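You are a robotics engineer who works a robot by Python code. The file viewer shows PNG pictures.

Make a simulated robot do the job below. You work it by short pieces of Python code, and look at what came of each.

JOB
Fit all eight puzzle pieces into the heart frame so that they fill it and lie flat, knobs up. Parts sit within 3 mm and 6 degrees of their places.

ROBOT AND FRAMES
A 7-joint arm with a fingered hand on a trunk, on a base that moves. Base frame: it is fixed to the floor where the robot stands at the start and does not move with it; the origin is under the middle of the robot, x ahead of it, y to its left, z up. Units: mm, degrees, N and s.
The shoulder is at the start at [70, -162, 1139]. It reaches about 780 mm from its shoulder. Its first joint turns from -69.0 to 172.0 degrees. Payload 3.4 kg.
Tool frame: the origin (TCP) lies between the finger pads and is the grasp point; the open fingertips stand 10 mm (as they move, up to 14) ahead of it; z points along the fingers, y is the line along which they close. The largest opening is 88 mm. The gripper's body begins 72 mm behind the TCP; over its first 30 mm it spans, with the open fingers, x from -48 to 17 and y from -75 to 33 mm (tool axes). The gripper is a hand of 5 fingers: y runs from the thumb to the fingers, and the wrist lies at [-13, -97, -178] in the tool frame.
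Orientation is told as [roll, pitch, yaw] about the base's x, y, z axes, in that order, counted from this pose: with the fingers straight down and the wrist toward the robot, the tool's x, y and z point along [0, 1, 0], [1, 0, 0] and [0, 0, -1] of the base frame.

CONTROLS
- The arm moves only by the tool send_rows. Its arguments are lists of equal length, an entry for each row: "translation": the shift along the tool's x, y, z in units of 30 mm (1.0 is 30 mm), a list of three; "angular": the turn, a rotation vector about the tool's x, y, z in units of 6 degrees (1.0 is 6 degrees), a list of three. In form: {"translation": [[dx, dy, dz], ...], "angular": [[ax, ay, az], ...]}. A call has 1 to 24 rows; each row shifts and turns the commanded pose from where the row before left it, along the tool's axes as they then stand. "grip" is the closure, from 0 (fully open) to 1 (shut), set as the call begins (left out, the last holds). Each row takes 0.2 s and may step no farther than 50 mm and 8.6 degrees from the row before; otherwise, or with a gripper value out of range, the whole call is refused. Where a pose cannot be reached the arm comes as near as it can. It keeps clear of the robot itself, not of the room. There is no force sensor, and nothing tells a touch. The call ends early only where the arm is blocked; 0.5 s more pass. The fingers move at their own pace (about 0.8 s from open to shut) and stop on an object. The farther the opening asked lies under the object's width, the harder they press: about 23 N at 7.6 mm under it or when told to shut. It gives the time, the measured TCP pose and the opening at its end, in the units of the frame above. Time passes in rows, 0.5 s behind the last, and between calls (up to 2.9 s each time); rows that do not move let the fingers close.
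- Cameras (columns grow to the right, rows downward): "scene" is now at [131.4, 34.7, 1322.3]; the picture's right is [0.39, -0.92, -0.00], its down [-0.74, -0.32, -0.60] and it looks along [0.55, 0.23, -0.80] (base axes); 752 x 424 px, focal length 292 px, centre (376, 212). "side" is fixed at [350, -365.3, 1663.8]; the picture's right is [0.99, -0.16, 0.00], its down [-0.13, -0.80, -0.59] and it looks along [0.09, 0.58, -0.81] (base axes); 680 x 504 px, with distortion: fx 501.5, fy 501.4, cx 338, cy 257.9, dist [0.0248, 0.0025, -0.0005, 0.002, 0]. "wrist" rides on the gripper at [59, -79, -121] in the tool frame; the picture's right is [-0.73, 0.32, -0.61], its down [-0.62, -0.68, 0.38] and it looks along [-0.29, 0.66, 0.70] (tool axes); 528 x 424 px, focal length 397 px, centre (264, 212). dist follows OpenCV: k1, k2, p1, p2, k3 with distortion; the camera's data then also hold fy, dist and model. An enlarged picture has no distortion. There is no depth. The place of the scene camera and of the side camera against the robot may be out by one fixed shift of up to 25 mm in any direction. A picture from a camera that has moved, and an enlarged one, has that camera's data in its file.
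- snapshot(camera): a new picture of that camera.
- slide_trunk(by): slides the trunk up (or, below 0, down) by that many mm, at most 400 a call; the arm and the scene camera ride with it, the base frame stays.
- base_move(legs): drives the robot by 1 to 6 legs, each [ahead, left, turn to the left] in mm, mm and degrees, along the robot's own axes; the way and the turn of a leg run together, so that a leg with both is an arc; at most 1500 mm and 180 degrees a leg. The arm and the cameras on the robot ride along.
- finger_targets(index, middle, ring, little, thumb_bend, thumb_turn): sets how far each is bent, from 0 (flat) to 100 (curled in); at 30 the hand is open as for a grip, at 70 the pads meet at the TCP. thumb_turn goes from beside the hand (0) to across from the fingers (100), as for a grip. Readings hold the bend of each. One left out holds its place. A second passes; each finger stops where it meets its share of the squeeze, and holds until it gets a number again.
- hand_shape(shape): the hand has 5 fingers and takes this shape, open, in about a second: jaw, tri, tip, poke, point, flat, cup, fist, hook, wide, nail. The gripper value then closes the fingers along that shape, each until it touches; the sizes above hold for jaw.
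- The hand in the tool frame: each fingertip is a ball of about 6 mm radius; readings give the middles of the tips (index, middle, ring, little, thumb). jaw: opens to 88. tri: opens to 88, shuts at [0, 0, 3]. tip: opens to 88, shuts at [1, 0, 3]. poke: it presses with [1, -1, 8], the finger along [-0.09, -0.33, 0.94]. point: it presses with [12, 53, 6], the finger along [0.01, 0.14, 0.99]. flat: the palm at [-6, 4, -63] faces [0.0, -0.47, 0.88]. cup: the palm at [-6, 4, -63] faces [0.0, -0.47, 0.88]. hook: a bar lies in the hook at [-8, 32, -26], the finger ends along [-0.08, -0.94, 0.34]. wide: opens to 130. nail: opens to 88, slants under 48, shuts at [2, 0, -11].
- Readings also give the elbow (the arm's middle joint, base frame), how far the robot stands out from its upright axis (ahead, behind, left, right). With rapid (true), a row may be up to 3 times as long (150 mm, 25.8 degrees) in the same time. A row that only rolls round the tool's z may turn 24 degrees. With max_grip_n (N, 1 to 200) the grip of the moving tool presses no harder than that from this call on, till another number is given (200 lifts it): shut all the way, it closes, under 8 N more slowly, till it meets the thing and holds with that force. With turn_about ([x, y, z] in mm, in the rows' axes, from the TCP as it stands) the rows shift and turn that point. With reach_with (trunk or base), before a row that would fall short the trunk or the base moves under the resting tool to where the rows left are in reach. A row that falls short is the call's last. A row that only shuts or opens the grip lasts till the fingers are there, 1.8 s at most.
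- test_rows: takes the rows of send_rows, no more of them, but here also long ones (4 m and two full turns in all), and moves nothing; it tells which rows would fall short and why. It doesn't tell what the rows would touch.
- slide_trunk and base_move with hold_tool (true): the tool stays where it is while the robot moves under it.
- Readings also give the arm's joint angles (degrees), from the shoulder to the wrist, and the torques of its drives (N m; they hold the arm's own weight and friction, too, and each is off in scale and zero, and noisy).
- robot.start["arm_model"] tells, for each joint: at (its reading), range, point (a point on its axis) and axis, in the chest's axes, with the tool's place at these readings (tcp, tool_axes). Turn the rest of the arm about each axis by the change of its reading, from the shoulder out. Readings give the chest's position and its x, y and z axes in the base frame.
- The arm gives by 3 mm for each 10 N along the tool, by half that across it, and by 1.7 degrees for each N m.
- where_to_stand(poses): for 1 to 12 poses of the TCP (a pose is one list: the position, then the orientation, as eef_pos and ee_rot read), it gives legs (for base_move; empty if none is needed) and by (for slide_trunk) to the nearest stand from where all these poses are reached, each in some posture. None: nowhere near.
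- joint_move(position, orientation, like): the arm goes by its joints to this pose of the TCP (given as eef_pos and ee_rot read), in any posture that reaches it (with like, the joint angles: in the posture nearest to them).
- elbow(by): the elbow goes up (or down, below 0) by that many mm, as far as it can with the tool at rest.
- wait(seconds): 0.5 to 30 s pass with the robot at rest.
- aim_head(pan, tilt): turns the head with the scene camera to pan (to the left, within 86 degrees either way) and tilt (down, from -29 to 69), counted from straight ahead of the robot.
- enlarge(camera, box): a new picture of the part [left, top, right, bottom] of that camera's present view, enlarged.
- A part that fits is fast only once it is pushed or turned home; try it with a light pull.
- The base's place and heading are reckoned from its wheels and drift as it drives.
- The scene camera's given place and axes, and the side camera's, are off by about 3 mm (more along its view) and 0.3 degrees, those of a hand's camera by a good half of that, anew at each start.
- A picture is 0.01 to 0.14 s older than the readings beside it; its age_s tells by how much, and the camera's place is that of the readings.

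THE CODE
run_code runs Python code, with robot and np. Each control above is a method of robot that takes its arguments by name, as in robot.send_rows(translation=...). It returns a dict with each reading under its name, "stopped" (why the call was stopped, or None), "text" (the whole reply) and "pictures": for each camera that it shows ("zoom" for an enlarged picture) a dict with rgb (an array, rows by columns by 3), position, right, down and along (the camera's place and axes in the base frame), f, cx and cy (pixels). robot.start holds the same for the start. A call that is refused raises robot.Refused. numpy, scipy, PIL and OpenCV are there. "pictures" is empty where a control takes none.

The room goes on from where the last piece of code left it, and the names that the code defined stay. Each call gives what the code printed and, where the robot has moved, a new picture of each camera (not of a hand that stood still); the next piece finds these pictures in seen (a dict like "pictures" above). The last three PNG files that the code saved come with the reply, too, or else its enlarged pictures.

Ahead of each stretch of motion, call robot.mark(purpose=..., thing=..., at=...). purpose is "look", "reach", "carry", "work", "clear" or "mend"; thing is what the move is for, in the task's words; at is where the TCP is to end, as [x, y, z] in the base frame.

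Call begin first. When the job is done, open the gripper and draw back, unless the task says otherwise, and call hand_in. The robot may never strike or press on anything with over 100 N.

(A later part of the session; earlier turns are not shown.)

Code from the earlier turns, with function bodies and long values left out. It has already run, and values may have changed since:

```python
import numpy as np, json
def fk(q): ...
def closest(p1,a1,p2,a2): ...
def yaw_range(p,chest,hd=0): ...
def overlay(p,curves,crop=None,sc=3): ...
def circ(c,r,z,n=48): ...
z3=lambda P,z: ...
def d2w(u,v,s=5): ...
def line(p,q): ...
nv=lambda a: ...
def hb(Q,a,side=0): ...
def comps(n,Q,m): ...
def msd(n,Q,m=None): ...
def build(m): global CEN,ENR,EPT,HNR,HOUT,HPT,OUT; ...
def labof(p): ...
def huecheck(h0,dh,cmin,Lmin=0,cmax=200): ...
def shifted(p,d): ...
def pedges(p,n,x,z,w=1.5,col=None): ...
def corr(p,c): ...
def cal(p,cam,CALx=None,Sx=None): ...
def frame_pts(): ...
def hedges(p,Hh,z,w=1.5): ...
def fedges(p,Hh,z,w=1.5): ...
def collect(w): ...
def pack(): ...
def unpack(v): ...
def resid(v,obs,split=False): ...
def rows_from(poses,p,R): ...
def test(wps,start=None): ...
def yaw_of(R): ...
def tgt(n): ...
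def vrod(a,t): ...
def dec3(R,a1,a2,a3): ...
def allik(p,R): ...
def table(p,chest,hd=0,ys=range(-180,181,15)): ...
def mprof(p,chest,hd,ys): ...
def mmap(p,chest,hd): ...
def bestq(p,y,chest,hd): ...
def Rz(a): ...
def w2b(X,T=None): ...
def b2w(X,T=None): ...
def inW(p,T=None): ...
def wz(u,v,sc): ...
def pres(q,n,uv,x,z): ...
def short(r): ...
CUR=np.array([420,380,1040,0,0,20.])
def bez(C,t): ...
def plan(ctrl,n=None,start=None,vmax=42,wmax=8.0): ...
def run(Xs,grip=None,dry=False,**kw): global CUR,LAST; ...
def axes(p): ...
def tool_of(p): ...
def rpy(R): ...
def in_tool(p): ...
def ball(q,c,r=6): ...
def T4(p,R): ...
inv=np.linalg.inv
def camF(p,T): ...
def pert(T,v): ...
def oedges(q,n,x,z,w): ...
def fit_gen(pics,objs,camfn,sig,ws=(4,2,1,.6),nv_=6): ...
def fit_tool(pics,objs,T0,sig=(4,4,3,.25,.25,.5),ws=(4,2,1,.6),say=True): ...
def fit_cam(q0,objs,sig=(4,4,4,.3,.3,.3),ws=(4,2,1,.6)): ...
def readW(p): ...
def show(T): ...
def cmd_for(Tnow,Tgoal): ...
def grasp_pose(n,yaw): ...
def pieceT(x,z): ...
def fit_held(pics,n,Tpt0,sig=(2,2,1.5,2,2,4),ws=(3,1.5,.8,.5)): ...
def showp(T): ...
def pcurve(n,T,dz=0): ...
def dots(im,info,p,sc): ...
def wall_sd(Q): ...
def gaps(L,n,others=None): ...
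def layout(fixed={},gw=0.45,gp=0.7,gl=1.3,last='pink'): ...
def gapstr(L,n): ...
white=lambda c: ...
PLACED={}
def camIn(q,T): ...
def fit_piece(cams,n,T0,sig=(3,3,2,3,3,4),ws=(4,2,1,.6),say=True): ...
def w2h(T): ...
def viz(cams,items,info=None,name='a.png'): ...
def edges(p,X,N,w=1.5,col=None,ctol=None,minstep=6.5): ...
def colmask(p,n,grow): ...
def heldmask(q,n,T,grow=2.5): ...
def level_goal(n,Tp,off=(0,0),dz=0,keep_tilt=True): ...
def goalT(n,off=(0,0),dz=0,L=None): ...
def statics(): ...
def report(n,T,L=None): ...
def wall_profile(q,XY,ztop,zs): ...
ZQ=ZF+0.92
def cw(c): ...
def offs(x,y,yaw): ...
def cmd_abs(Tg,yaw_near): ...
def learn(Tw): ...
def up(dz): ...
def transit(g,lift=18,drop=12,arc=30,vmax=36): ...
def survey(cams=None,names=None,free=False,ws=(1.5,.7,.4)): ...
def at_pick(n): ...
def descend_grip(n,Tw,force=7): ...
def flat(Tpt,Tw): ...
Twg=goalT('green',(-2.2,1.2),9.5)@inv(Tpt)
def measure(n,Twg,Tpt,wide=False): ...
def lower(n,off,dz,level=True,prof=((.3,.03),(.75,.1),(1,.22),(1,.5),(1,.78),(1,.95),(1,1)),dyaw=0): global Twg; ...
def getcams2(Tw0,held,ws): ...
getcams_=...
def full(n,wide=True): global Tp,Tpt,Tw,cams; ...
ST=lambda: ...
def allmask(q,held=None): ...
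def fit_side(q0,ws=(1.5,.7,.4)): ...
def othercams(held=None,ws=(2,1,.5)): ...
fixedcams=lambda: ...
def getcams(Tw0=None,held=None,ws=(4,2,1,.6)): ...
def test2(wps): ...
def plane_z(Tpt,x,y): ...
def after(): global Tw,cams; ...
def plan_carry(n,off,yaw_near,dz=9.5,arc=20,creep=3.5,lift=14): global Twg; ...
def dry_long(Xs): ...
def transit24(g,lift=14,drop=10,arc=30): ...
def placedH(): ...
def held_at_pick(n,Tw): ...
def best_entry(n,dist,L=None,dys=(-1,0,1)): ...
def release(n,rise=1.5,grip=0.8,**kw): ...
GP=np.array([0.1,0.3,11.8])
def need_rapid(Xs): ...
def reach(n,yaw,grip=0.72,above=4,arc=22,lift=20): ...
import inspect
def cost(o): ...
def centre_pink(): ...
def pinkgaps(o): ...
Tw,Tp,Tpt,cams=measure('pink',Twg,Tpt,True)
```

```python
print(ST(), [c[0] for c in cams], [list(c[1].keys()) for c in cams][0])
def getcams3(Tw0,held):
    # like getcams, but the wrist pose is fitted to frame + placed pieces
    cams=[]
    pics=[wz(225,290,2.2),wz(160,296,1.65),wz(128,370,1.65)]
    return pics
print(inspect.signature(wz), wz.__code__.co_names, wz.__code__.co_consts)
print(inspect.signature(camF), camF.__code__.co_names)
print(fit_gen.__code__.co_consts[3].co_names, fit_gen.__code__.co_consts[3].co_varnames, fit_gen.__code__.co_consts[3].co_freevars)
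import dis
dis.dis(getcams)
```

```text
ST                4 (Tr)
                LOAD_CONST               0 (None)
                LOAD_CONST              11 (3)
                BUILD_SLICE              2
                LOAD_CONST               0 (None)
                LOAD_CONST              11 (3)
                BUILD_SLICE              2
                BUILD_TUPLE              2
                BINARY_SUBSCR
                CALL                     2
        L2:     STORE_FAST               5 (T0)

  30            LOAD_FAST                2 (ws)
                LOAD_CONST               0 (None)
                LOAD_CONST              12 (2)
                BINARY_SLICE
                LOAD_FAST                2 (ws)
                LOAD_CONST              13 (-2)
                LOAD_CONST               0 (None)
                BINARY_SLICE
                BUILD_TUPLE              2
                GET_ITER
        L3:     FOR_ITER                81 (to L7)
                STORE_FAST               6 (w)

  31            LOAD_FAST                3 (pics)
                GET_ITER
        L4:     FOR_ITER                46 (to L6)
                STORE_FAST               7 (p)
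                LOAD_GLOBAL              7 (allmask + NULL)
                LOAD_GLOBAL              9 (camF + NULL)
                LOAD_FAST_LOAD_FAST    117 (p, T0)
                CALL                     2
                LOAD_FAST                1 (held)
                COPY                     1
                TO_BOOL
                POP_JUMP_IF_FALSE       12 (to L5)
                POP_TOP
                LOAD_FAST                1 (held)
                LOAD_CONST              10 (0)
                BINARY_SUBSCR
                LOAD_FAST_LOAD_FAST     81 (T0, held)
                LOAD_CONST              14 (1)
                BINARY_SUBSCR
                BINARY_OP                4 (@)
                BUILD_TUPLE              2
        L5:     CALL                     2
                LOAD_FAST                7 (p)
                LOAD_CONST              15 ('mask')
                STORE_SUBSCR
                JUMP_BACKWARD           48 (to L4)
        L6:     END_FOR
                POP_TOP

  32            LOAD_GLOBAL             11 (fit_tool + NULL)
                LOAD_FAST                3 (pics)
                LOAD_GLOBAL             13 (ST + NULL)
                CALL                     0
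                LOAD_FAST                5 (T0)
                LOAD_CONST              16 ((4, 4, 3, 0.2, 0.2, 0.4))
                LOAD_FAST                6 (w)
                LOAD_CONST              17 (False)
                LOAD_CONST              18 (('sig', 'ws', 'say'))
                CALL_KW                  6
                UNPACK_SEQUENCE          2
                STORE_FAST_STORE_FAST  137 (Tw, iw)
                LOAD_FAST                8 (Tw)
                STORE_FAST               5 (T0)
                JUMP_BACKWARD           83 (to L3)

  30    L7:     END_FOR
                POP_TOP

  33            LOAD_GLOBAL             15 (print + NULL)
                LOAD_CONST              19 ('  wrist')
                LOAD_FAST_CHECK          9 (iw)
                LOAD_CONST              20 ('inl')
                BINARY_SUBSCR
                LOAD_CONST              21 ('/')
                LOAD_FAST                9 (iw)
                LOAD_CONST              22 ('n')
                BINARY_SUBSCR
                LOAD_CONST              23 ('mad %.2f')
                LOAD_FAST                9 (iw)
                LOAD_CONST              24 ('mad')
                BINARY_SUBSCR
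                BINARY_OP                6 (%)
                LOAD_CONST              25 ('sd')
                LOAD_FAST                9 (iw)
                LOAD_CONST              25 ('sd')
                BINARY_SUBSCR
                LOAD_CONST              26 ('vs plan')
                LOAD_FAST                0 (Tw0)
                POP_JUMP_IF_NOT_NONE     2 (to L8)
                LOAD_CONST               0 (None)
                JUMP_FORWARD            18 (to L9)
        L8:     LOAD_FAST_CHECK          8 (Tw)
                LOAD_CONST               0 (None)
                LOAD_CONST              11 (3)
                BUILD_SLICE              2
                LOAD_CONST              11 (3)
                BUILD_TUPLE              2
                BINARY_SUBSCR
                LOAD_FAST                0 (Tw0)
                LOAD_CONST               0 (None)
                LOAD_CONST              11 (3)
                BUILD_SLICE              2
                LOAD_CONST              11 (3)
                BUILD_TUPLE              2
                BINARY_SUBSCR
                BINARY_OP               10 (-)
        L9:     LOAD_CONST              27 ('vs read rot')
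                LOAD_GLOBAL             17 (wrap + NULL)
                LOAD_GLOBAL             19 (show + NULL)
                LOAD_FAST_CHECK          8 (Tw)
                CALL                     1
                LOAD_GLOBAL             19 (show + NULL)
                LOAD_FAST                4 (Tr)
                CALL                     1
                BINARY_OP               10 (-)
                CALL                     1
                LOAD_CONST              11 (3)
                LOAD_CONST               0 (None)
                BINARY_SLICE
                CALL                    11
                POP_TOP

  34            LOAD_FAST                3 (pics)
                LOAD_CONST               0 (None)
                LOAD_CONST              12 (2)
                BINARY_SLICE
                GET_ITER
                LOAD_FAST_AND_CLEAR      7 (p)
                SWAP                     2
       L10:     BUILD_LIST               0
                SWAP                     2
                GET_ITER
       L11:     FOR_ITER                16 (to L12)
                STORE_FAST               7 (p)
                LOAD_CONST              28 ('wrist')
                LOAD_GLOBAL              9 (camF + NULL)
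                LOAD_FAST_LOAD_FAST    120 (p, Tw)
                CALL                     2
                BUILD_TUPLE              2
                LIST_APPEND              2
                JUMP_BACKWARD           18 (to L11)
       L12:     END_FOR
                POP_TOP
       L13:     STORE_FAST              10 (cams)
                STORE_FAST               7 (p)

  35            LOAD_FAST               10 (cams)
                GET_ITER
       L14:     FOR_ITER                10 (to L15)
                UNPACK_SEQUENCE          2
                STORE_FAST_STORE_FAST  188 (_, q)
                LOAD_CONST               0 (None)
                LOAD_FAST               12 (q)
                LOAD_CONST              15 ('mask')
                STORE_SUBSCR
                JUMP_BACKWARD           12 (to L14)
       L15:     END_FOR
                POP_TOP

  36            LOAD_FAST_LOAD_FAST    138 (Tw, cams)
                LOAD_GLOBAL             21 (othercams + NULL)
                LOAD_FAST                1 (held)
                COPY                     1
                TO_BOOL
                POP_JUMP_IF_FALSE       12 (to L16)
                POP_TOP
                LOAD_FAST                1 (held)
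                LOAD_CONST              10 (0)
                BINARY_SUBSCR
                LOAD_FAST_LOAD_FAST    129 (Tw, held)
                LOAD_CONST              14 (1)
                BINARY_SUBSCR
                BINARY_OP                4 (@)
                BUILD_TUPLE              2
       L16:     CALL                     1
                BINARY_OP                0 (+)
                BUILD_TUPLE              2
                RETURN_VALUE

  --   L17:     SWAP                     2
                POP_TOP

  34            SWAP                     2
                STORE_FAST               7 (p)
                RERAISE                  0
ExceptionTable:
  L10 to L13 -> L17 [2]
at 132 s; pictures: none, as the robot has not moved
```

```python
def measure2(n,Tw0,Tpt0,names=('purple','yellow','green','cream','orange','red')):
    pics=[wz(225,290,2.2),wz(160,296,1.65),wz(230,300,1.65)]
    st=statics(); objs={k:st[k] for k in ('frame',)+tuple(names)}
    T=Tw0
    for w in ((2,1),(1,0.6)):
        for p in pics: p['mask']=heldmask(camF(p,T),n,T@Tpt0)
        T,iw=fit_tool(pics,objs,T,sig=(3,3,3,0.2,0.2,0.4),ws=w,say=False)
    print(' wrist2',iw['inl'],'/',iw['n'],'mad %.2f'%iw['mad'],'sd',iw['sd'],'vs first',T[:3,3]-Tw0[:3,3])
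    cw=[('wrist',camF(p,T)) for p in pics[:2]]
    for _,q in cw: q['mask']=None
    return T,cw
T2,cw=measure2('pink',Tw,Tpt)
oc=[c for c in cams if c[0]!='wrist']
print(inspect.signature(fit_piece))
for nm,cs_ in (('wrist2+fixed',cw+oc),('fixed only',oc),('wrist2 only',cw),('wrist2+scene',cw+oc[:1])):
    rr=fit_piece([c[1] for c in cs_] if False else cs_,'pink',Tp,ws=(1.5,0.8,0.5),say=False)
    print(nm,rr[1]['inl'],rr[1]['mad'],rr[1]['sd']); report('pink',rr[0])
```

```text
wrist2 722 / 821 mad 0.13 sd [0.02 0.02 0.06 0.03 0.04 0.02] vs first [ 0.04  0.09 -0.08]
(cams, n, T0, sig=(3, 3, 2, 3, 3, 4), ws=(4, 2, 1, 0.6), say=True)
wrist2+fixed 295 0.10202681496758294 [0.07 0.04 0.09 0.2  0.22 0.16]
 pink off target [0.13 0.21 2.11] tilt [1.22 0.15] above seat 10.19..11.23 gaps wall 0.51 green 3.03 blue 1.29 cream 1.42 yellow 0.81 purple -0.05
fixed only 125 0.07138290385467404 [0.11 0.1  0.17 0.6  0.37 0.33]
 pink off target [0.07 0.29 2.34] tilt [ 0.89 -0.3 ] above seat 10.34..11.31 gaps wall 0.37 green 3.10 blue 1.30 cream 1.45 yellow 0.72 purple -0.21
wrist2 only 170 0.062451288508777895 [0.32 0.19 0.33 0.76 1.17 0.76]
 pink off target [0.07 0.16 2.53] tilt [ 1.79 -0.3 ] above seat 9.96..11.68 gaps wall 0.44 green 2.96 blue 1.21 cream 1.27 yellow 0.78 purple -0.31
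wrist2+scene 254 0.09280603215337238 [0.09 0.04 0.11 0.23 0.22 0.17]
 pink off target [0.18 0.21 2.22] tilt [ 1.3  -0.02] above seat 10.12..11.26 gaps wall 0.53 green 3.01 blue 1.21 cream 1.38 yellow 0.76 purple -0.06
at 132 s; pictures: 645_zoom.png, 646_zoom.png, 647_zoom.png
```

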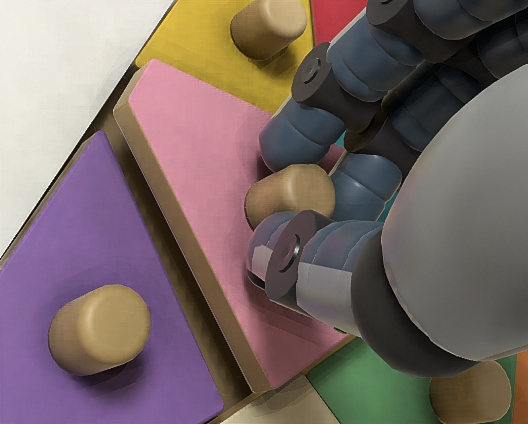

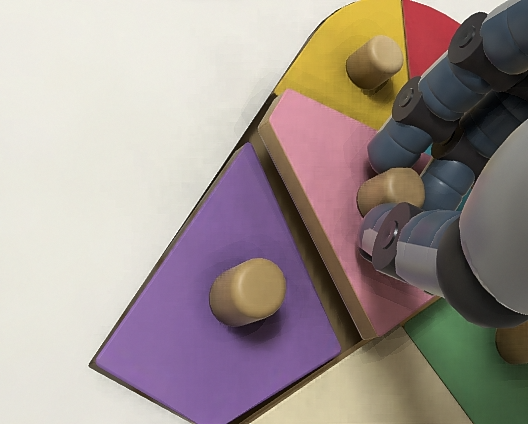

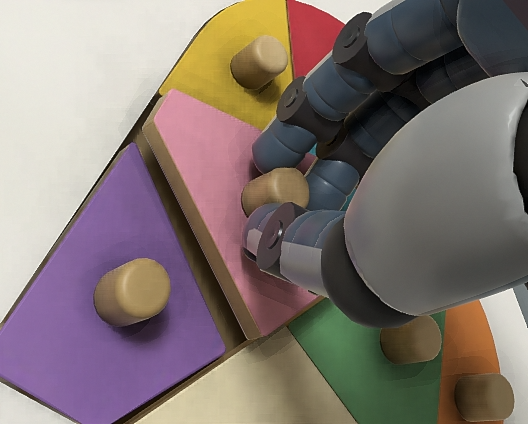

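```python
r=lower('pink',(0.05,-0.2),7.2,level=True,prof=((.4,.25),(.8,.6),(1,.9),(1,1)),dyaw=-0.7)
print(CUR)
```

```text
move [-0.33 -0.5  -3.49 -0.72 -0.79 -2.71]
cmd [449.44 203.54 860.33  -0.98  -2.54  50.66] got [449.8, 204.6, 862.0] [-0.9, -2.7, 50.9] w 6.0 t 132.9 stop None
[96.1, 67.4, -121.5, 119.8, 59.2, -29.2, 26.7] [[8.5, 8.6, 3.2], [-6.7, 6.1, 2.0], [-20.9, -4.0, -53.6], [-31.6, -5.3, -58.1], [0.4, -9.1, 2.3]]
[449.44 203.54 860.33  -0.98  -2.54  50.66]
at 133 s; pictures: scene, wrist, side
```

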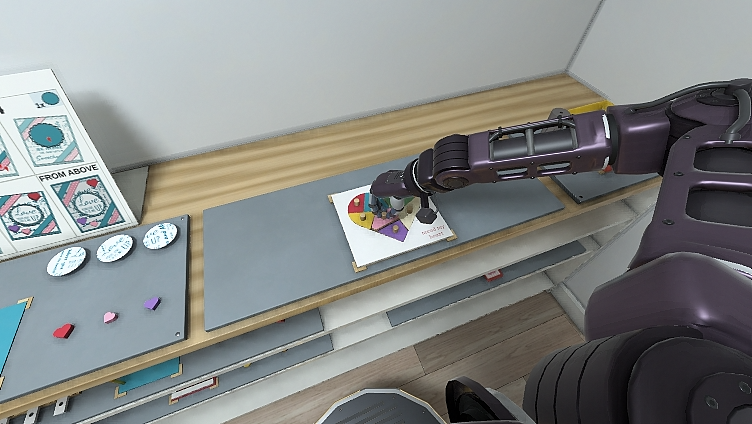

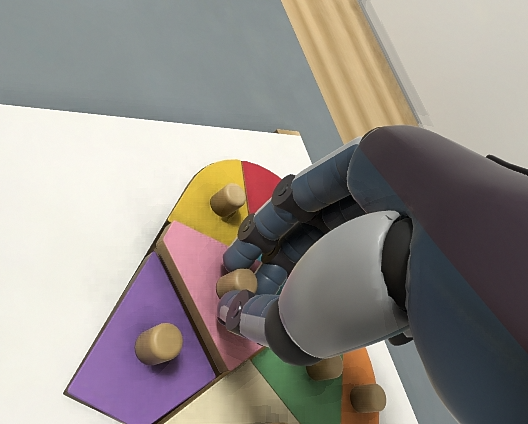

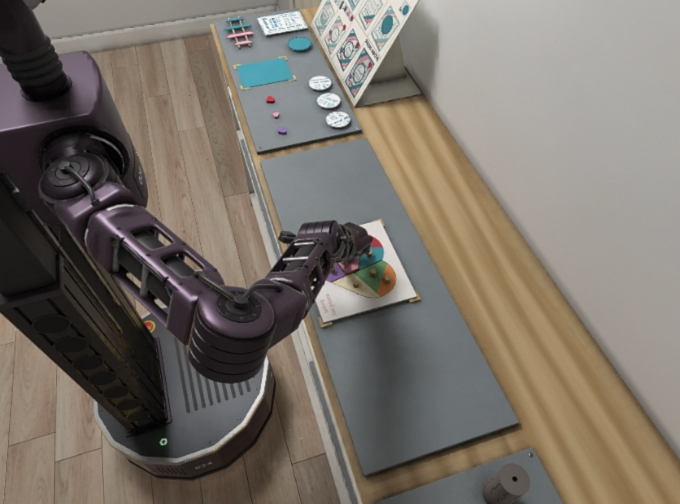

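```python
def measure3(n,wide=False):
    global Tw,Tp,Tpt,cams
    Tw,Tp,Tpt,cams=measure(n,Twg,Tpt,wide)
    T2,cw=measure2(n,Tw,Tpt)
    oc=[c for c in cams if c[0]!='wrist']
    rr=fit_piece(cw+oc,n,Tp,ws=(1.5,0.8,0.5),say=False)
    print(' refit',rr[1]['inl'],'mad %.2f'%rr[1]['mad'],rr[1]['sd'])
    Tw=T2; Tp=rr[0]; Tpt=inv(Tw)@Tp; cams=cw+oc
    report(n,Tp)
    viz(cams,[(n,Tp)]+[(k,pieceT(v,ZQ)) for k,v in PLACED.items()])
measure3('pink')
```

```text
wrist 114 / 114 mad 0.05 sd [1.04 1.09 1.08 0.1  0.16 0.12] vs plan [ 0.15  0.5  -0.6 ] vs read rot [ 0.05  0.01 -0.08]
  scene 195 / 197 mad 0.04 moved [-0.64 -0.27 -0.02]
  side: frame shift [-0.02  0.1   0.  ] sd [0.04 0.05 0.04] 187 / 189 mad 0.04
 piece pts [83, 91, 83, 38] inl 282 mad 0.17 sd [0.09 0.04 0.09 0.2  0.25 0.17]
 pink off target [-0.54  0.16  0.97] tilt [ 2.45 -1.06] above seat 5.93..8.73 gaps wall 0.29 green 3.18 blue 2.23 cream 1.77 yellow 1.55 purple -0.21
 slip in hand [ 0.5  -0.69 -0.66  1.54 -2.65 -1.35]
Traceback (most recent call last):
  File "code146", line 11, in <module>
    measure3('pink')
    ~~~~~~~~^^^^^^^^
  File "code146", line 3, in measure3
    Tw,Tp,Tpt,cams=measure(n,Twg,Tpt,wide)
                   ~~~~~~~^^^^^^^^^^^^^^^^
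  File "code53", line 9, in measure
    report(n,Tp); T2=inv(Tw)@Tp; dd=showp(T2)-showp(Tpt); dd[3:]=wrap(dd[3:]); print(' slip in hand',dd); learn(Tw)
                                                                                                          ~~~~~^^^^
  File "code48", line 15, in learn
    d=show(Tw)-cw(CUR); d[5]=wrap(d[5]); OFF.append((np.array([*Tw[:2,3],CUR[5]]),d)); print(' vision-cmd',d)
               ~~^^^^^
TypeError: 'list' object is not callable
at 133 s; pictures: 653_zoom.png, 655_zoom.png, 657_zoom.png
```

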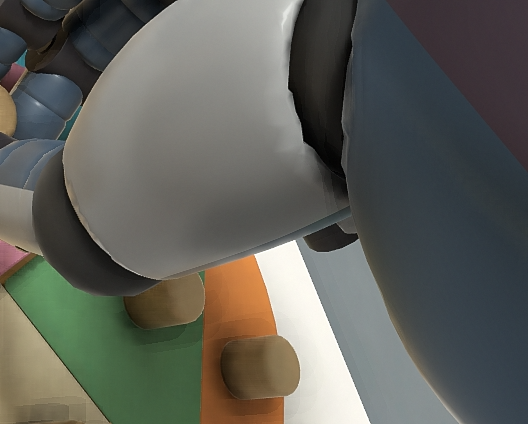

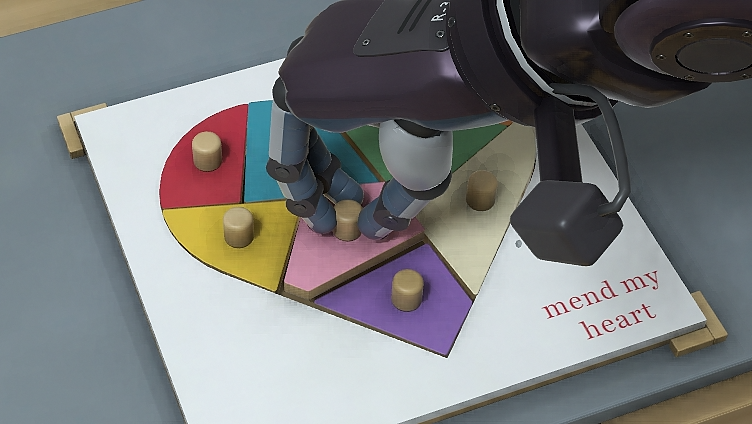

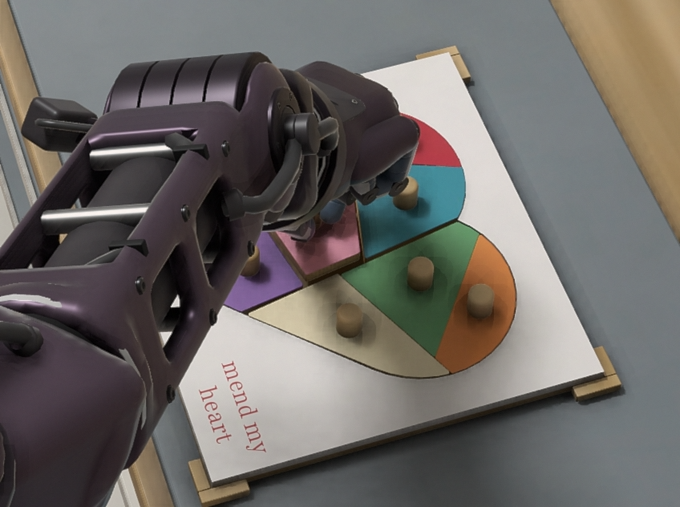

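```python
def cw(c): return np.r_[b2w(np.array(c[:3])),c[3],c[4],c[5]+0.17]
print(cw([449.77,204.03,863.82,-0.25,-1.75,53.38]))
Tpt_prev=Tpt.copy()
Tw1,cams1=getcams(Twg,held=('pink',Tpt),ws=(2.5,1,0.6))
T2,cws=measure2('pink',Tw1,Tpt)
oc=[c for c in cams1 if c[0]!='wrist']
Tp0=T2@Tpt
print('rigid in hand:'); report('pink',Tp0)
for nm,cs_ in (('wrist2+fixed',cws+oc),('fixed only',oc),('wrist2 only',cws),('wrist2+scene',cws+oc[:1])):
    rr=fit_piece(cs_,'pink',Tp0,ws=(1.0,0.6,0.4),say=False)
    print(nm,rr[1]['inl'],round(rr[1]['mad'],3),rr[1]['sd']); report('pink',rr[0])
viz(cws+oc,[('pink',Tp0)]+[(k,pieceT(v,ZQ)) for k,v in PLACED.items()])
```

```text
[446.65 206.22 863.82  -0.25  -1.75  53.55]
  wrist 115 / 115 mad 0.05 sd [1.04 1.09 1.08 0.1  0.16 0.12] vs plan [ 0.18  0.53 -0.63] vs read rot [ 0.05  0.01 -0.08]
  scene 196 / 198 mad 0.04 moved [-0.64 -0.26 -0.03]
  side: frame shift [-0.02  0.1   0.  ] sd [0.04 0.05 0.04] 186 / 189 mad 0.04
 wrist2 624 / 711 mad 0.17 sd [0.03 0.02 0.07 0.04 0.05 0.02] vs first [-0.62 -0.61  0.58]
rigid in hand:
 pink off target [-0.35 -0.21 -0.4 ] tilt [-0.34 -0.05] above seat 7.01..7.29 gaps wall 0.89 green 2.52 blue 1.69 cream 1.44 yellow 2.16 purple 0.53
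wrist2+fixed 287 0.095 [0.07 0.04 0.09 0.19 0.21 0.16]
 pink off target [-0.44 -0.17 -0.12] tilt [ 0.53 -0.25] above seat 6.78..7.40 gaps wall 0.79 green 2.63 blue 1.84 cream 1.49 yellow 2.09 purple 0.31
fixed only 118 0.046 [0.1  0.11 0.17 0.68 0.35 0.39]
 pink off target [-0.54 -0.15 -0.04] tilt [ 0.71 -0.38] above seat 6.92..7.77 gaps wall 0.69 green 2.69 blue 1.96 cream 1.53 yellow 2.10 purple 0.20
wrist2 only 168 0.051 [0.34 0.18 0.34 0.77 1.13 0.79]
 pink off target [-0.46 -0.2   0.24] tilt [ 0.9  -0.66] above seat 6.47..7.69 gaps wall 0.74 green 2.68 blue 1.92 cream 1.47 yellow 2.02 purple 0.14
wrist2+scene 248 0.093 [0.09 0.04 0.11 0.22 0.22 0.17]
 pink off target [-0.33 -0.17  0.04] tilt [ 0.54 -0.5 ] above seat 6.55..7.37 gaps wall 0.86 green 2.64 blue 1.76 cream 1.47 yellow 1.98 purple 0.34
at 133 s; pictures: a.png
```

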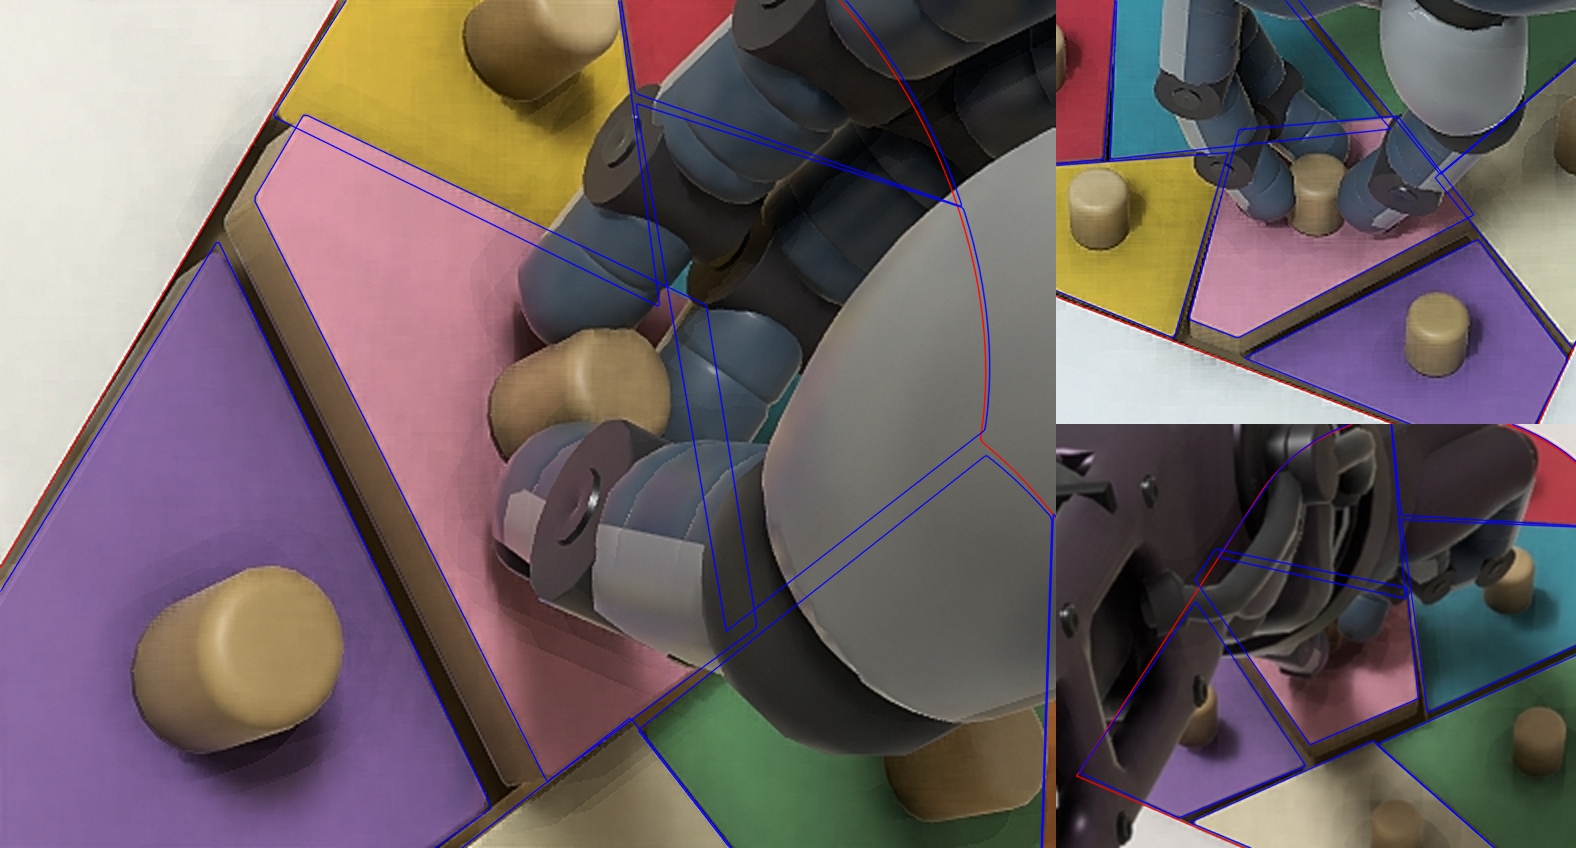

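```python
rr=fit_piece(cws+oc,'pink',Tp0,ws=(1.0,0.6,0.4),say=False)
Tw=T2; Tp=rr[0]; Tpt=inv(Tw)@Tp; cams=cws+oc
r=lower('pink',(0.2,-0.15),0.6,level=True,prof=((.7,.03),(1,.1),(1,.25),(1,.5),(1,.76),(1,.94),(1,1)),dyaw=-0.6)
print(CUR)
```

```text
move [ 0.5   0.16 -6.44 -0.57 -0.15 -0.45]
cmd [449.95 203.69 853.89  -1.55  -2.68  50.21] got [449.4, 203.9, 853.1] [-1.7, -2.5, 50.2] w 6.0 t 134.5 stop None
[94.2, 67.0, -120.6, 119.7, 55.6, -29.7, 29.8] [[8.5, 8.6, 3.2], [-6.7, 6.1, 2.0], [-20.9, -4.0, -53.6], [-31.6, -5.3, -58.1], [0.4, -9.1, 2.3]]
[449.95 203.69 853.89  -1.55  -2.68  50.21]
at 135 s; pictures: scene, wrist, side
```

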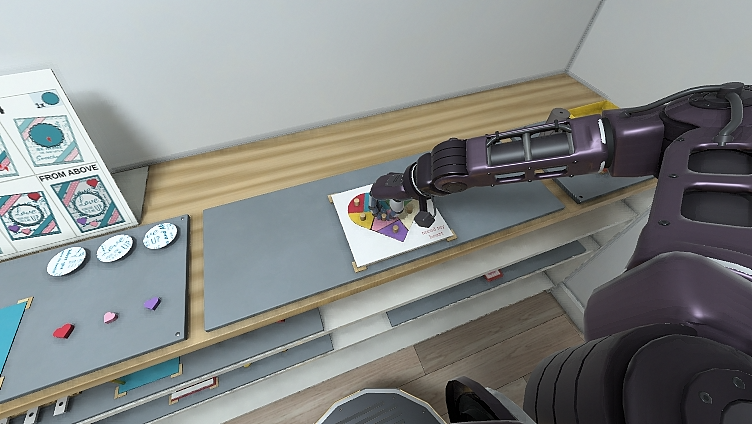

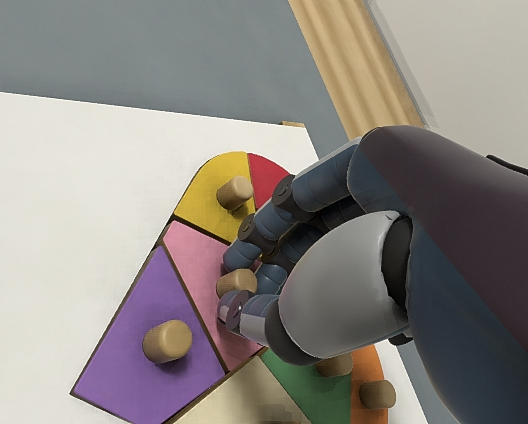

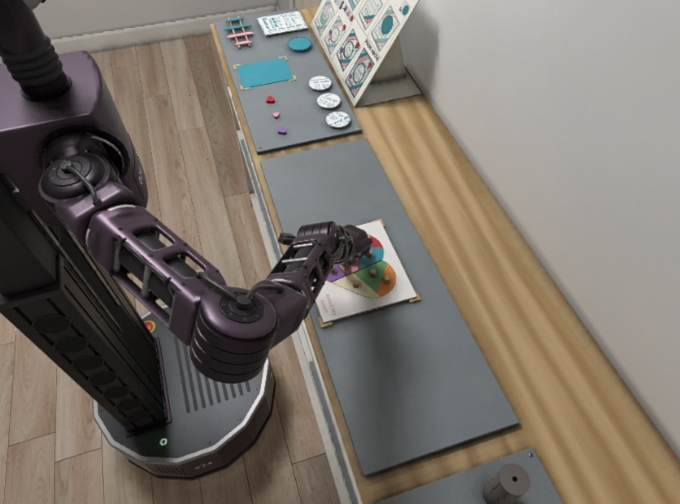

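```python
Tw1,cams1=getcams(Twg,held=('pink',Tpt),ws=(2.5,1,0.6))
T2,cws=measure2('pink',Tw1,Tpt)
oc=[c for c in cams1 if c[0]!='wrist']
Tp0=T2@Tpt
print('rigid in hand:'); report('pink',Tp0)
for nm,cs_ in (('wrist2+fixed',cws+oc),('fixed only',oc)):
    rr=fit_piece(cs_,'pink',Tp0,ws=(1.0,0.6,0.4),say=False)
    print(nm,rr[1]['inl'],round(rr[1]['mad'],3),rr[1]['sd']); report('pink',rr[0])
rr=fit_piece(cws+oc,'pink',Tp0,ws=(1.0,0.6,0.4),say=False)
Tw=T2; Tp=rr[0]; Tpt=inv(Tw)@Tp; cams=cws+oc
viz(cams,[('pink',Tp)]+[(k,pieceT(v,ZQ)) for k,v in PLACED.items()])
```

```text
wrist 94 / 95 mad 0.04 sd [2.67 1.8  1.82 0.16 0.18 0.14] vs plan [-0.18 -0.07 -0.19] vs read rot [ 0.02 -0.01 -0.11]
  scene 188 / 190 mad 0.04 moved [-0.65 -0.24 -0.01]
  side: frame shift [-0.    0.1   0.02] sd [0.04 0.05 0.04] 188 / 191 mad 0.03
 wrist2 539 / 620 mad 0.17 sd [0.03 0.02 0.06 0.05 0.06 0.03] vs first [ 0.17 -0.15 -0.  ]
rigid in hand:
 pink off target [ 0.14 -0.39 -0.83] tilt [0.12 0.18] above seat 0.32..0.51 gaps wall 1.38 green 2.17 blue 1.09 cream 1.17 yellow 2.17 purple 1.18
wrist2+fixed 298 0.055 [0.07 0.03 0.08 0.18 0.21 0.15]
 pink off target [ 0.01 -0.43 -0.62] tilt [ 0.27 -0.01] above seat 0.46..0.70 gaps wall 1.30 green 2.20 blue 1.25 cream 1.16 yellow 2.21 purple 0.95
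fixed only 124 0.053 [0.1  0.09 0.17 0.59 0.35 0.34]
 pink off target [-0.   -0.4  -0.64] tilt [0.55 0.33] above seat 0.26..0.78 gaps wall 1.28 green 2.22 blue 1.26 cream 1.19 yellow 2.20 purple 0.95
at 135 s; pictures: a.png
```

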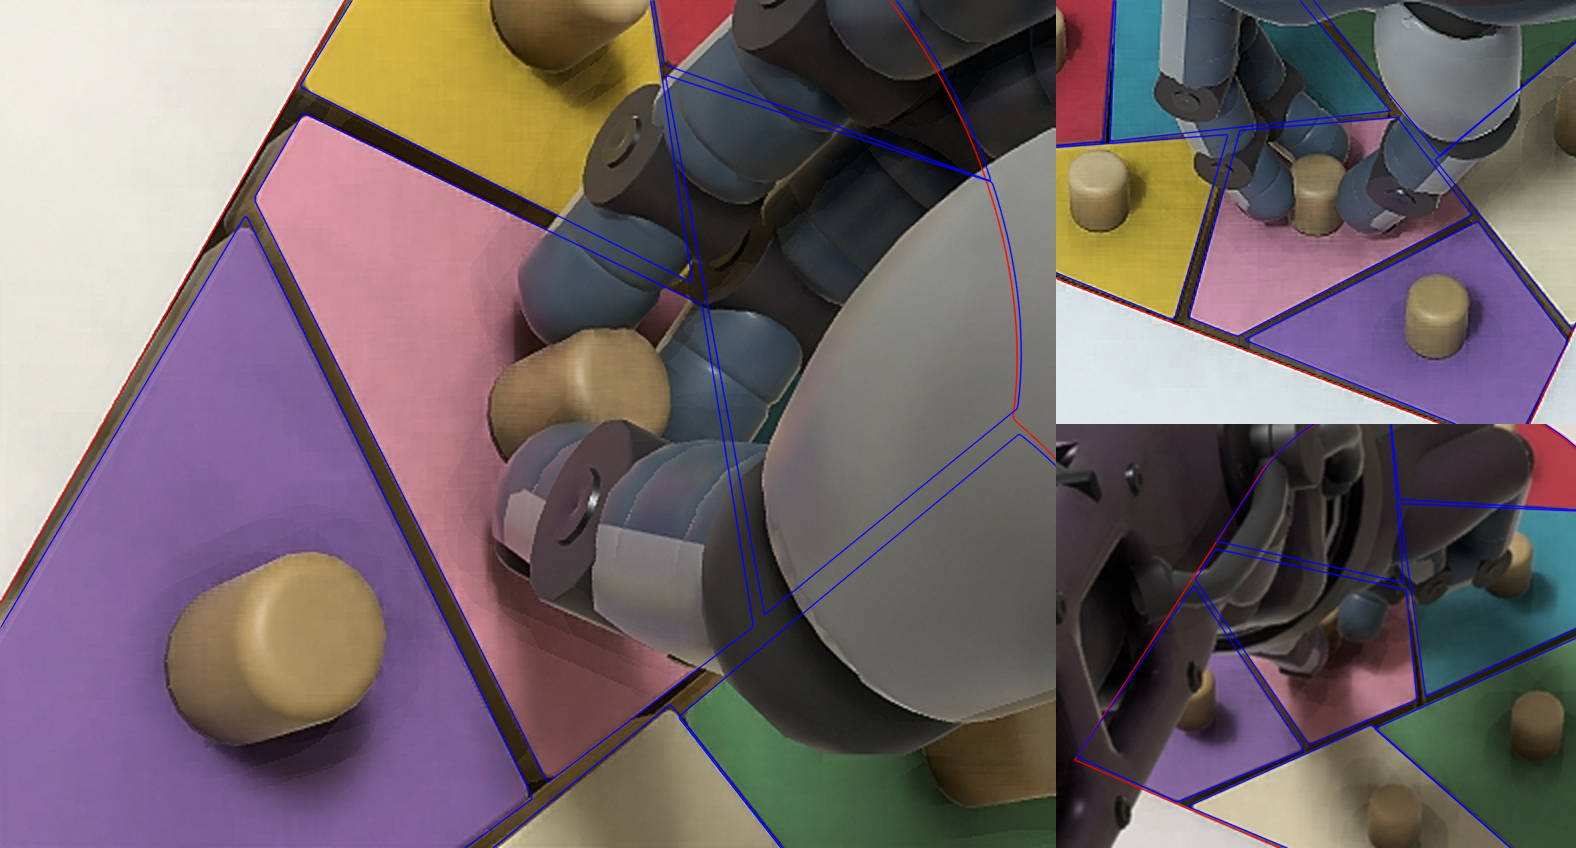

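```python
PLACED['pink']=np.r_[Tp[:2,3],showp(Tp)[5]]
r=release('pink',max_grip_n=200,grip=0.78)
print(CUR)
```

```text
cmd [449.95 203.69 855.39  -1.55  -2.68  50.21] got [450.9, 203.9, 856.9] [-1.7, -2.5, 50.2] w 20.5 t 136.0 stop None
[[7.3, 15.7, 3.3], [-6.8, 14.8, 2.9], [-21.1, -6.3, -46.8], [-31.3, -6.2, -51.7], [0.4, -16.7, 1.6]]
[449.95 203.69 855.39  -1.55  -2.68  50.21]
at 136 s; pictures: scene, wrist, side
```

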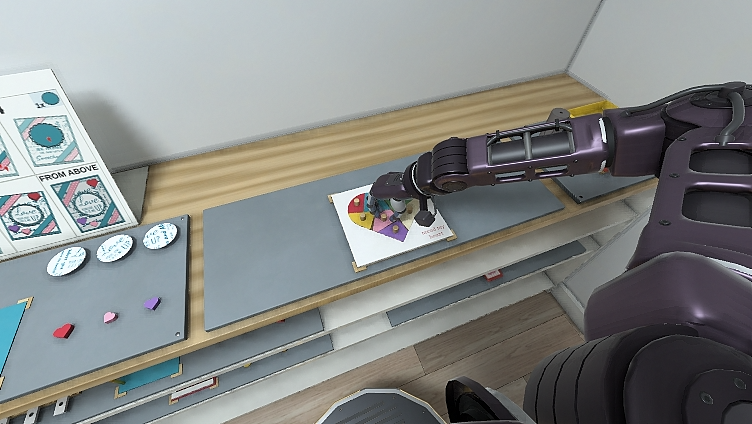

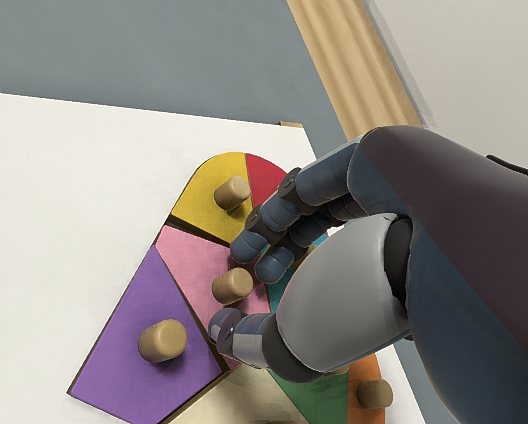

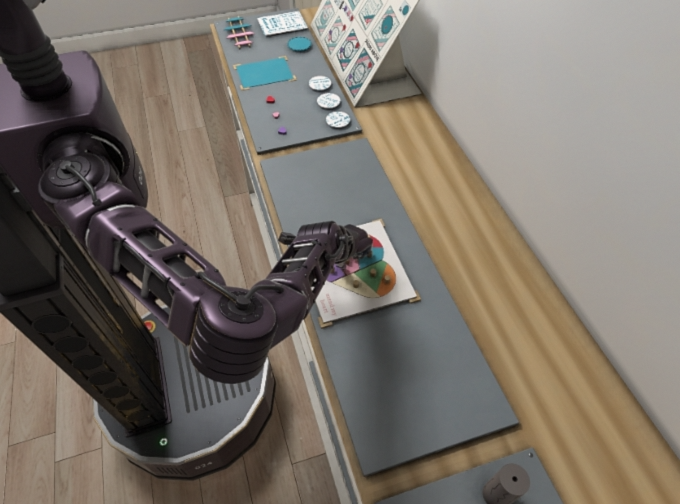

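```python
Tw1,cams1=getcams(Tw,held=None,ws=(2.5,1,0.6))
T2,cws=measure2('pink',Tw1,inv(Tw1)@Tp)
oc=[c for c in cams1 if c[0]!='wrist']
best_=None
for dy in (0,2,4,-2):
    T0_=pieceT(np.array(PLACED['pink'])+[0,0,dy],ZQ)
    rr=fit_piece(cws+oc,'pink',T0_,ws=(2.0,1.0,0.6,0.4),say=False)
    print(dy,rr[1]['inl'],round(rr[1]['mad'],3),rr[1]['sd']); report('pink',rr[0])
    if best_ is None or rr[1]['inl']>best_[1]['inl']: best_=rr
Tp=best_[0]; Tw=T2; cams=cws+oc
viz(cams,[('pink',Tp)]+[(k,pieceT(v,ZQ)) for k,v in PLACED.items() if k!='pink'])
```

```text
wrist 95 / 95 mad 0.05 sd [2.64 1.8  1.83 0.11 0.18 0.13] vs plan [ 0.58 -0.31  1.27] vs read rot [-0.    0.12 -0.02]
  scene 190 / 193 mad 0.04 moved [-0.64 -0.34 -0.02]
  side: frame shift [-0.    0.1   0.02] sd [0.04 0.05 0.04] 187 / 190 mad 0.03
 wrist2 385 / 563 mad 0.37 sd [0.04 0.02 0.07 0.05 0.06 0.04] vs first [ 0.16  0.06 -0.44]
0 275 0.076 [0.06 0.04 0.09 0.16 0.14 0.14]
 pink off target [-0.24 -0.32  4.86] tilt [ 0.22 -0.03] above seat 0.08..0.29 gaps wall 0.18 green 2.43 blue 0.70 cream 0.31 yellow 0.71 purple -1.58
2 275 0.072 [0.06 0.04 0.09 0.16 0.14 0.14]
 pink off target [-0.24 -0.32  4.87] tilt [ 0.23 -0.03] above seat 0.08..0.30 gaps wall 0.18 green 2.43 blue 0.69 cream 0.31 yellow 0.71 purple -1.58
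4 275 0.074 [0.06 0.04 0.09 0.16 0.14 0.14]
 pink off target [-0.24 -0.32  4.87] tilt [ 0.23 -0.03] above seat 0.08..0.30 gaps wall 0.18 green 2.42 blue 0.70 cream 0.31 yellow 0.72 purple -1.58
-2 275 0.072 [0.06 0.04 0.09 0.16 0.14 0.14]
 pink off target [-0.24 -0.32  4.87] tilt [ 0.23 -0.03] above seat 0.08..0.30 gaps wall 0.18 green 2.42 blue 0.70 cream 0.31 yellow 0.71 purple -1.59
at 136 s; pictures: a.png
```

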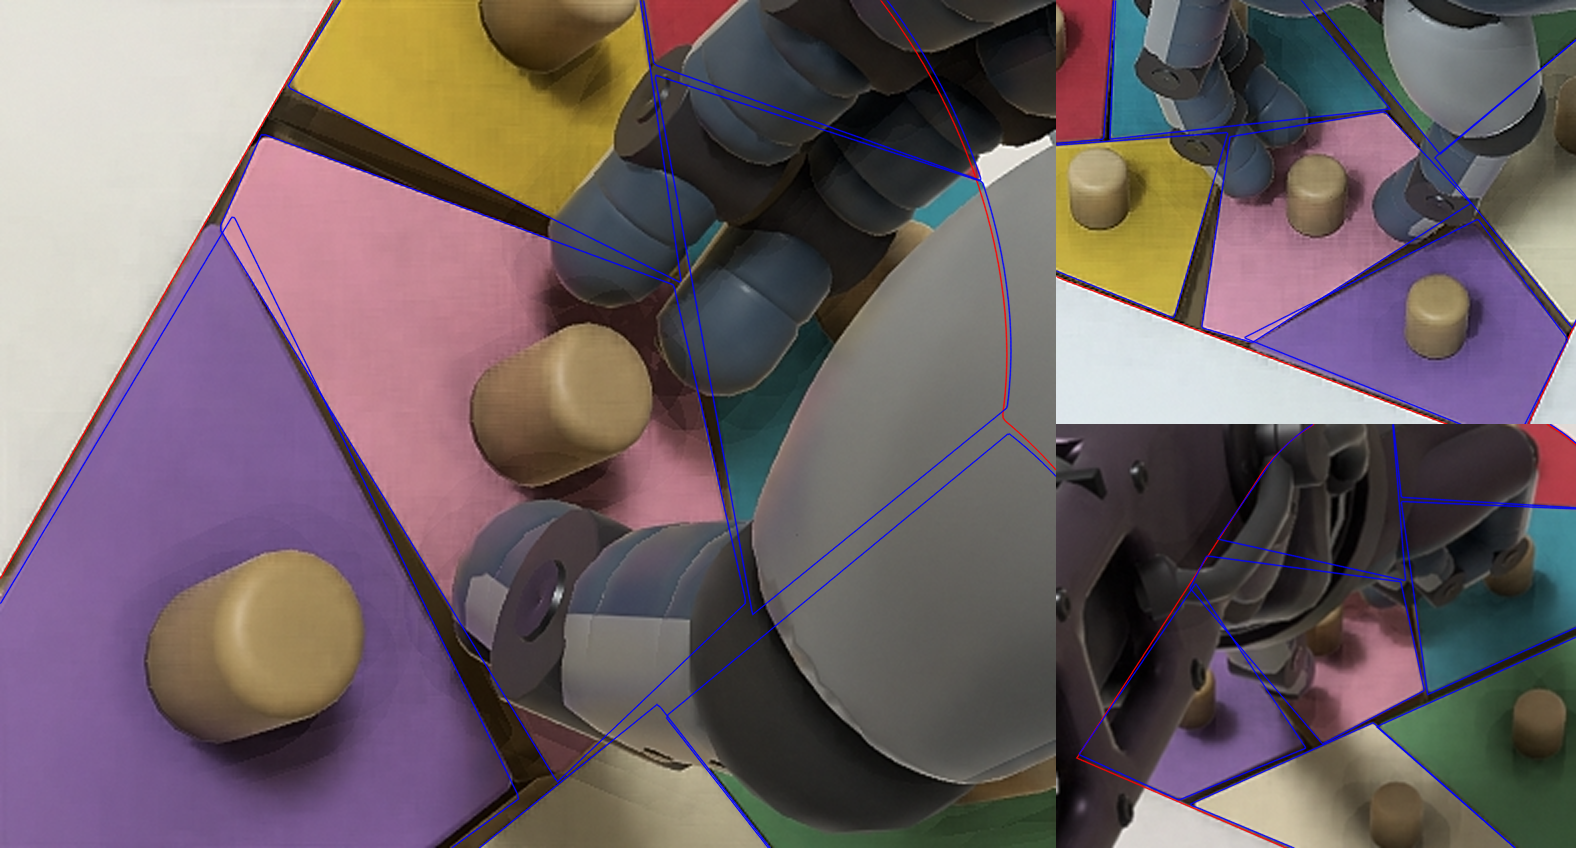

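```python
PLACED['pink']=np.r_[Tp[:2,3],showp(Tp)[5]]
survey(cams)
print('knob foot in tool',(inv(Tw)@Tp)[:3,3], 'GP',GP)
print(show(Tw))
dis.dis(descend_grip)
```

```text
BINARY_SUBSCR
               LOAD_CONST               0 (None)
               LOAD_CONST               2 (2)
               BINARY_SLICE
               LOAD_GLOBAL              8 (PZ)
               LOAD_FAST                0 (n)
               BINARY_SUBSCR
               BUILD_TUPLE              2
               BINARY_SUBSCR
               LOAD_FAST                3 (R)
               LOAD_GLOBAL             10 (GP)
               BINARY_OP                4 (@)
               BINARY_OP               10 (-)
               LOAD_FAST                3 (R)
               CALL                     2
               STORE_FAST               4 (Tg)
               LOAD_GLOBAL             13 (cmd_for + NULL)
               LOAD_FAST_LOAD_FAST     20 (Tw, Tg)
               CALL                     2
               STORE_FAST_LOAD_FAST    85 (g, g)
               LOAD_GLOBAL             14 (CUR)
               BINARY_OP               10 (-)
               STORE_FAST               6 (d)
               LOAD_GLOBAL             17 (print + NULL)
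               LOAD_CONST               3 ('corr')
               LOAD_FAST                6 (d)
               CALL                     2
               POP_TOP

   4           LOAD_GLOBAL             19 (run + NULL)
               LOAD_CONST               4 (((0.7, 0.4), (1, 0.85), (1, 1)))
               GET_ITER
               LOAD_FAST_AND_CLEAR      7 (a)
               LOAD_FAST_AND_CLEAR      8 (b)
               SWAP                     3
       L1:     BUILD_LIST               0
               SWAP                     2
               GET_ITER
       L2:     FOR_ITER                39 (to L3)
               UNPACK_SEQUENCE          2
               STORE_FAST_STORE_FAST  120 (a, b)
               LOAD_GLOBAL             14 (CUR)
               LOAD_FAST                6 (d)
               LOAD_GLOBAL              2 (np)
               LOAD_ATTR               21 (array + NULL|self)
               LOAD_FAST_LOAD_FAST    119 (a, a)
               LOAD_FAST_LOAD_FAST    135 (b, a)
               LOAD_FAST_LOAD_FAST    119 (a, a)
               BUILD_LIST               6
               CALL                     1
               BINARY_OP                5 (*)
               BINARY_OP                0 (+)
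               LIST_APPEND              2
               JUMP_BACKWARD           41 (to L2)
       L3:     END_FOR
               POP_TOP
       L4:     SWAP                     3
               STORE_FAST               8 (b)
               STORE_FAST               7 (a)
               CALL                     1
               POP_TOP

   5           LOAD_GLOBAL             23 (wz + NULL)
               LOAD_CONST               5 (225)
               LOAD_CONST               6 (300)
               LOAD_CONST               7 (2.1)
               CALL                     3
               LOAD_GLOBAL             23 (wz + NULL)
               LOAD_CONST               8 (90)
               LOAD_CONST               9 (130)
               LOAD_CONST               7 (2.1)
               CALL                     3
               BUILD_LIST               2
               STORE_FAST               9 (pics)

   6           LOAD_GLOBAL             25 (fit_tool + NULL)
               LOAD_FAST_LOAD_FAST    144 (pics, n)
               LOAD_GLOBAL              6 (PW)
               LOAD_FAST                0 (n)
               BINARY_SUBSCR
               LOAD_GLOBAL              8 (PZ)
               LOAD_FAST                0 (n)
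               BINARY_SUBSCR
               BUILD_TUPLE              2
               LOAD_CONST              10 ('frame')
               LOAD_GLOBAL             26 (HEART)
               LOAD_GLOBAL             28 (ZF)
               BUILD_TUPLE              2
               BUILD_MAP                2
               LOAD_FAST                4 (Tg)
               LOAD_CONST              11 ((2, 2, 2, 0.15, 0.15, 0.5))
               LOAD_CONST              12 ((2.5, 1, 0.6))
               LOAD_CONST              13 (('sig', 'ws'))
               CALL_KW                  5
               UNPACK_SEQUENCE          2
               STORE_FAST_STORE_FAST  171 (T2, info)

   7           LOAD_GLOBAL             31 (inv + NULL)
               LOAD_FAST               10 (T2)
               CALL                     1
               LOAD_GLOBAL              2 (np)
               LOAD_ATTR                4 (r_)
               LOAD_GLOBAL              6 (PW)
               LOAD_FAST                0 (n)
               BINARY_SUBSCR
               LOAD_CONST               0 (None)
               LOAD_CONST               2 (2)
               BINARY_SLICE
               LOAD_GLOBAL              8 (PZ)
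               LOAD_FAST                0 (n)
               BINARY_SUBSCR
               LOAD_CONST              14 (1)
               BUILD_TUPLE              3
               BINARY_SUBSCR
               BINARY_OP                4 (@)
               LOAD_CONST               0 (None)
               LOAD_CONST               1 (3)
               BINARY_SLICE
               STORE_FAST              12 (kf)
               LOAD_GLOBAL             17 (print + NULL)
               LOAD_CONST              15 ('knob foot in tool')
               LOAD_FAST               12 (kf)
               CALL                     2
               POP_TOP

   8           LOAD_CONST              16 (10.6)
               LOAD_FAST               12 (kf)
               LOAD_CONST               2 (2)
               BINARY_SUBSCR
               SWAP                     2
               COPY                     2
               COMPARE_OP              18 (bool(<))
               POP_JUMP_IF_FALSE        6 (to L5)
               LOAD_CONST              17 (13.0)
               COMPARE_OP              18 (bool(<))
               POP_JUMP_IF_FALSE       76 (to L7)
               JUMP_FORWARD             2 (to L6)
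       L5:     POP_TOP
               JUMP_FORWARD            73 (to L7)
       L6:     LOAD_GLOBAL              2 (np)
               LOAD_ATTR               32 (hypot)
               PUSH_NULL
               LOAD_FAST               12 (kf)
               LOAD_CONST               0 (None)
               LOAD_CONST               2 (2)
               BINARY_SLICE
               LOAD_GLOBAL             10 (GP)
               LOAD_CONST               0 (None)
               LOAD_CONST               2 (2)
               BINARY_SLICE
               BINARY_OP               10 (-)
               CALL_FUNCTION_EX         0
               LOAD_CONST               2 (2)
               COMPARE_OP              18 (bool(<))
               POP_JUMP_IF_FALSE       37 (to L7)

   9           LOAD_GLOBAL             19 (run + NULL)
               LOAD_GLOBAL             14 (CUR)
               LOAD_GLOBAL             14 (CUR)
               BUILD_LIST               2
               LOAD_CONST              14 (1)
               LOAD_FAST                2 (force)
               LOAD_CONST              18 (('grip', 'max_grip_n'))
               CALL_KW                  3
               STORE_FAST              13 (r)
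               LOAD_GLOBAL             17 (print + NULL)
               LOAD_FAST               13 (r)
               LOAD_CONST              19 ('fingertips')
               BINARY_SUBSCR
               CALL                     1
               POP_TOP

  11           LOAD_FAST               10 (T2)
               RETURN_VALUE

  10   L7:     LOAD_GLOBAL             17 (print + NULL)
               LOAD_CONST              20 ('NOT CLOSED')
               CALL                     1
               POP_TOP

  11           LOAD_FAST               10 (T2)
               RETURN_VALUE

  --   L8:     SWAP                     2
               POP_TOP

   4           SWAP                     3
               STORE_FAST               8 (b)
               STORE_FAST               7 (a)
               RERAISE                  0
ExceptionTable:
  L1 to L4 -> L8 [5]
at 136 s; pictures: none, as the robot has not moved
```

```python
survey(cams)
print('knob foot in tool',(inv(Tw)@Tp)[:3,3], 'GP',GP)
print('held before release: knob foot in tool',Tpt[:3,3])
print(show(Tw))
```

```text
orange moved [0.   0.   0.01] pts [160] inl 126 mad 0.29 sd [0.08 0.12 0.19]
green moved [ 0.  0. -0.] pts [7, 26, 54, 191] inl 272 mad 0.17 sd [0.03 0.04 0.09]
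red moved [ 0.01 -0.01 -0.01] pts [4, 21, 141, 57] inl 204 mad 0.23 sd [0.06 0.05 0.16]
blue moved [0.   0.   0.01] pts [11, 8, 105, 103] inl 198 mad 0.28 sd [0.06 0.04 0.12]
cream moved [0. 0. 0.] pts [9, 37, 87, 106] inl 229 mad 0.25 sd [0.05 0.05 0.11]
yellow moved [-0.  0.  0.] pts [43, 68, 129] inl 230 mad 0.09 sd [0.03 0.03 0.1 ]
purple moved [-0.    0.    0.01] pts [85, 140, 150, 55] inl 351 mad 0.23 sd [0.02 0.02 0.06]
pink moved [-0.  0. -0.] pts [77, 75, 91, 33] inl 276 mad 0.13 sd [0.02 0.03 0.09]
 orange off target [ 0.48 -0.07  1.26] tilt [-0. -0.] above seat -0.00..0.00 gaps wall -0.14 green -0.06 cream 1.06
 green off target [-0.12 -1.27  0.6 ] tilt [ 0. -0.] above seat 0.00..0.00 gaps wall 1.58 orange -0.07 blue 2.19 cream -0.19 pink 2.54
 red off target [ 0.5  -0.07 -0.56] tilt [-0.  0.] above seat 0.00..0.00 gaps wall 0.12 blue -0.02 yellow 0.17
 blue off target [0.37 0.29 0.22] tilt [-0. -0.] above seat -0.00..0.00 gaps wall 0.20 green 2.20 red -0.03 yellow 0.50 pink 0.61
 cream off target [ 0.31 -0.41  0.39] tilt [0. 0.] above seat -0.00..0.00 gaps wall 0.02 orange 1.04 green -0.19 purple 2.01 pink 0.31
 yellow off target [ 0.74  0.7  -1.29] tilt [-0. -0.] above seat -0.00..-0.00 gaps wall 0.12 red 0.15 blue 0.48 pink 0.71
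 purple off target [-0.47 -0.23  0.78] tilt [ 0. -0.] above seat -0.00..0.00 gaps wall -0.25 cream 2.01 pink -0.28
 pink off target [-0.11 -0.29  4.76] tilt [ 0. -0.] above seat 0.00..0.00 gaps wall 0.26 green 2.35 blue 0.61 cream 0.36 yellow 0.70 purple -0.25
knob foot in tool [ 3.71 -0.57 12.22] GP [ 0.1  0.3 11.8]
held before release: knob foot in tool [ 2.68 -0.12 11.05]
[450.16 207.6  853.21  -1.77  -2.63  50.36]
at 136 s; pictures: none, as the robot has not moved
```

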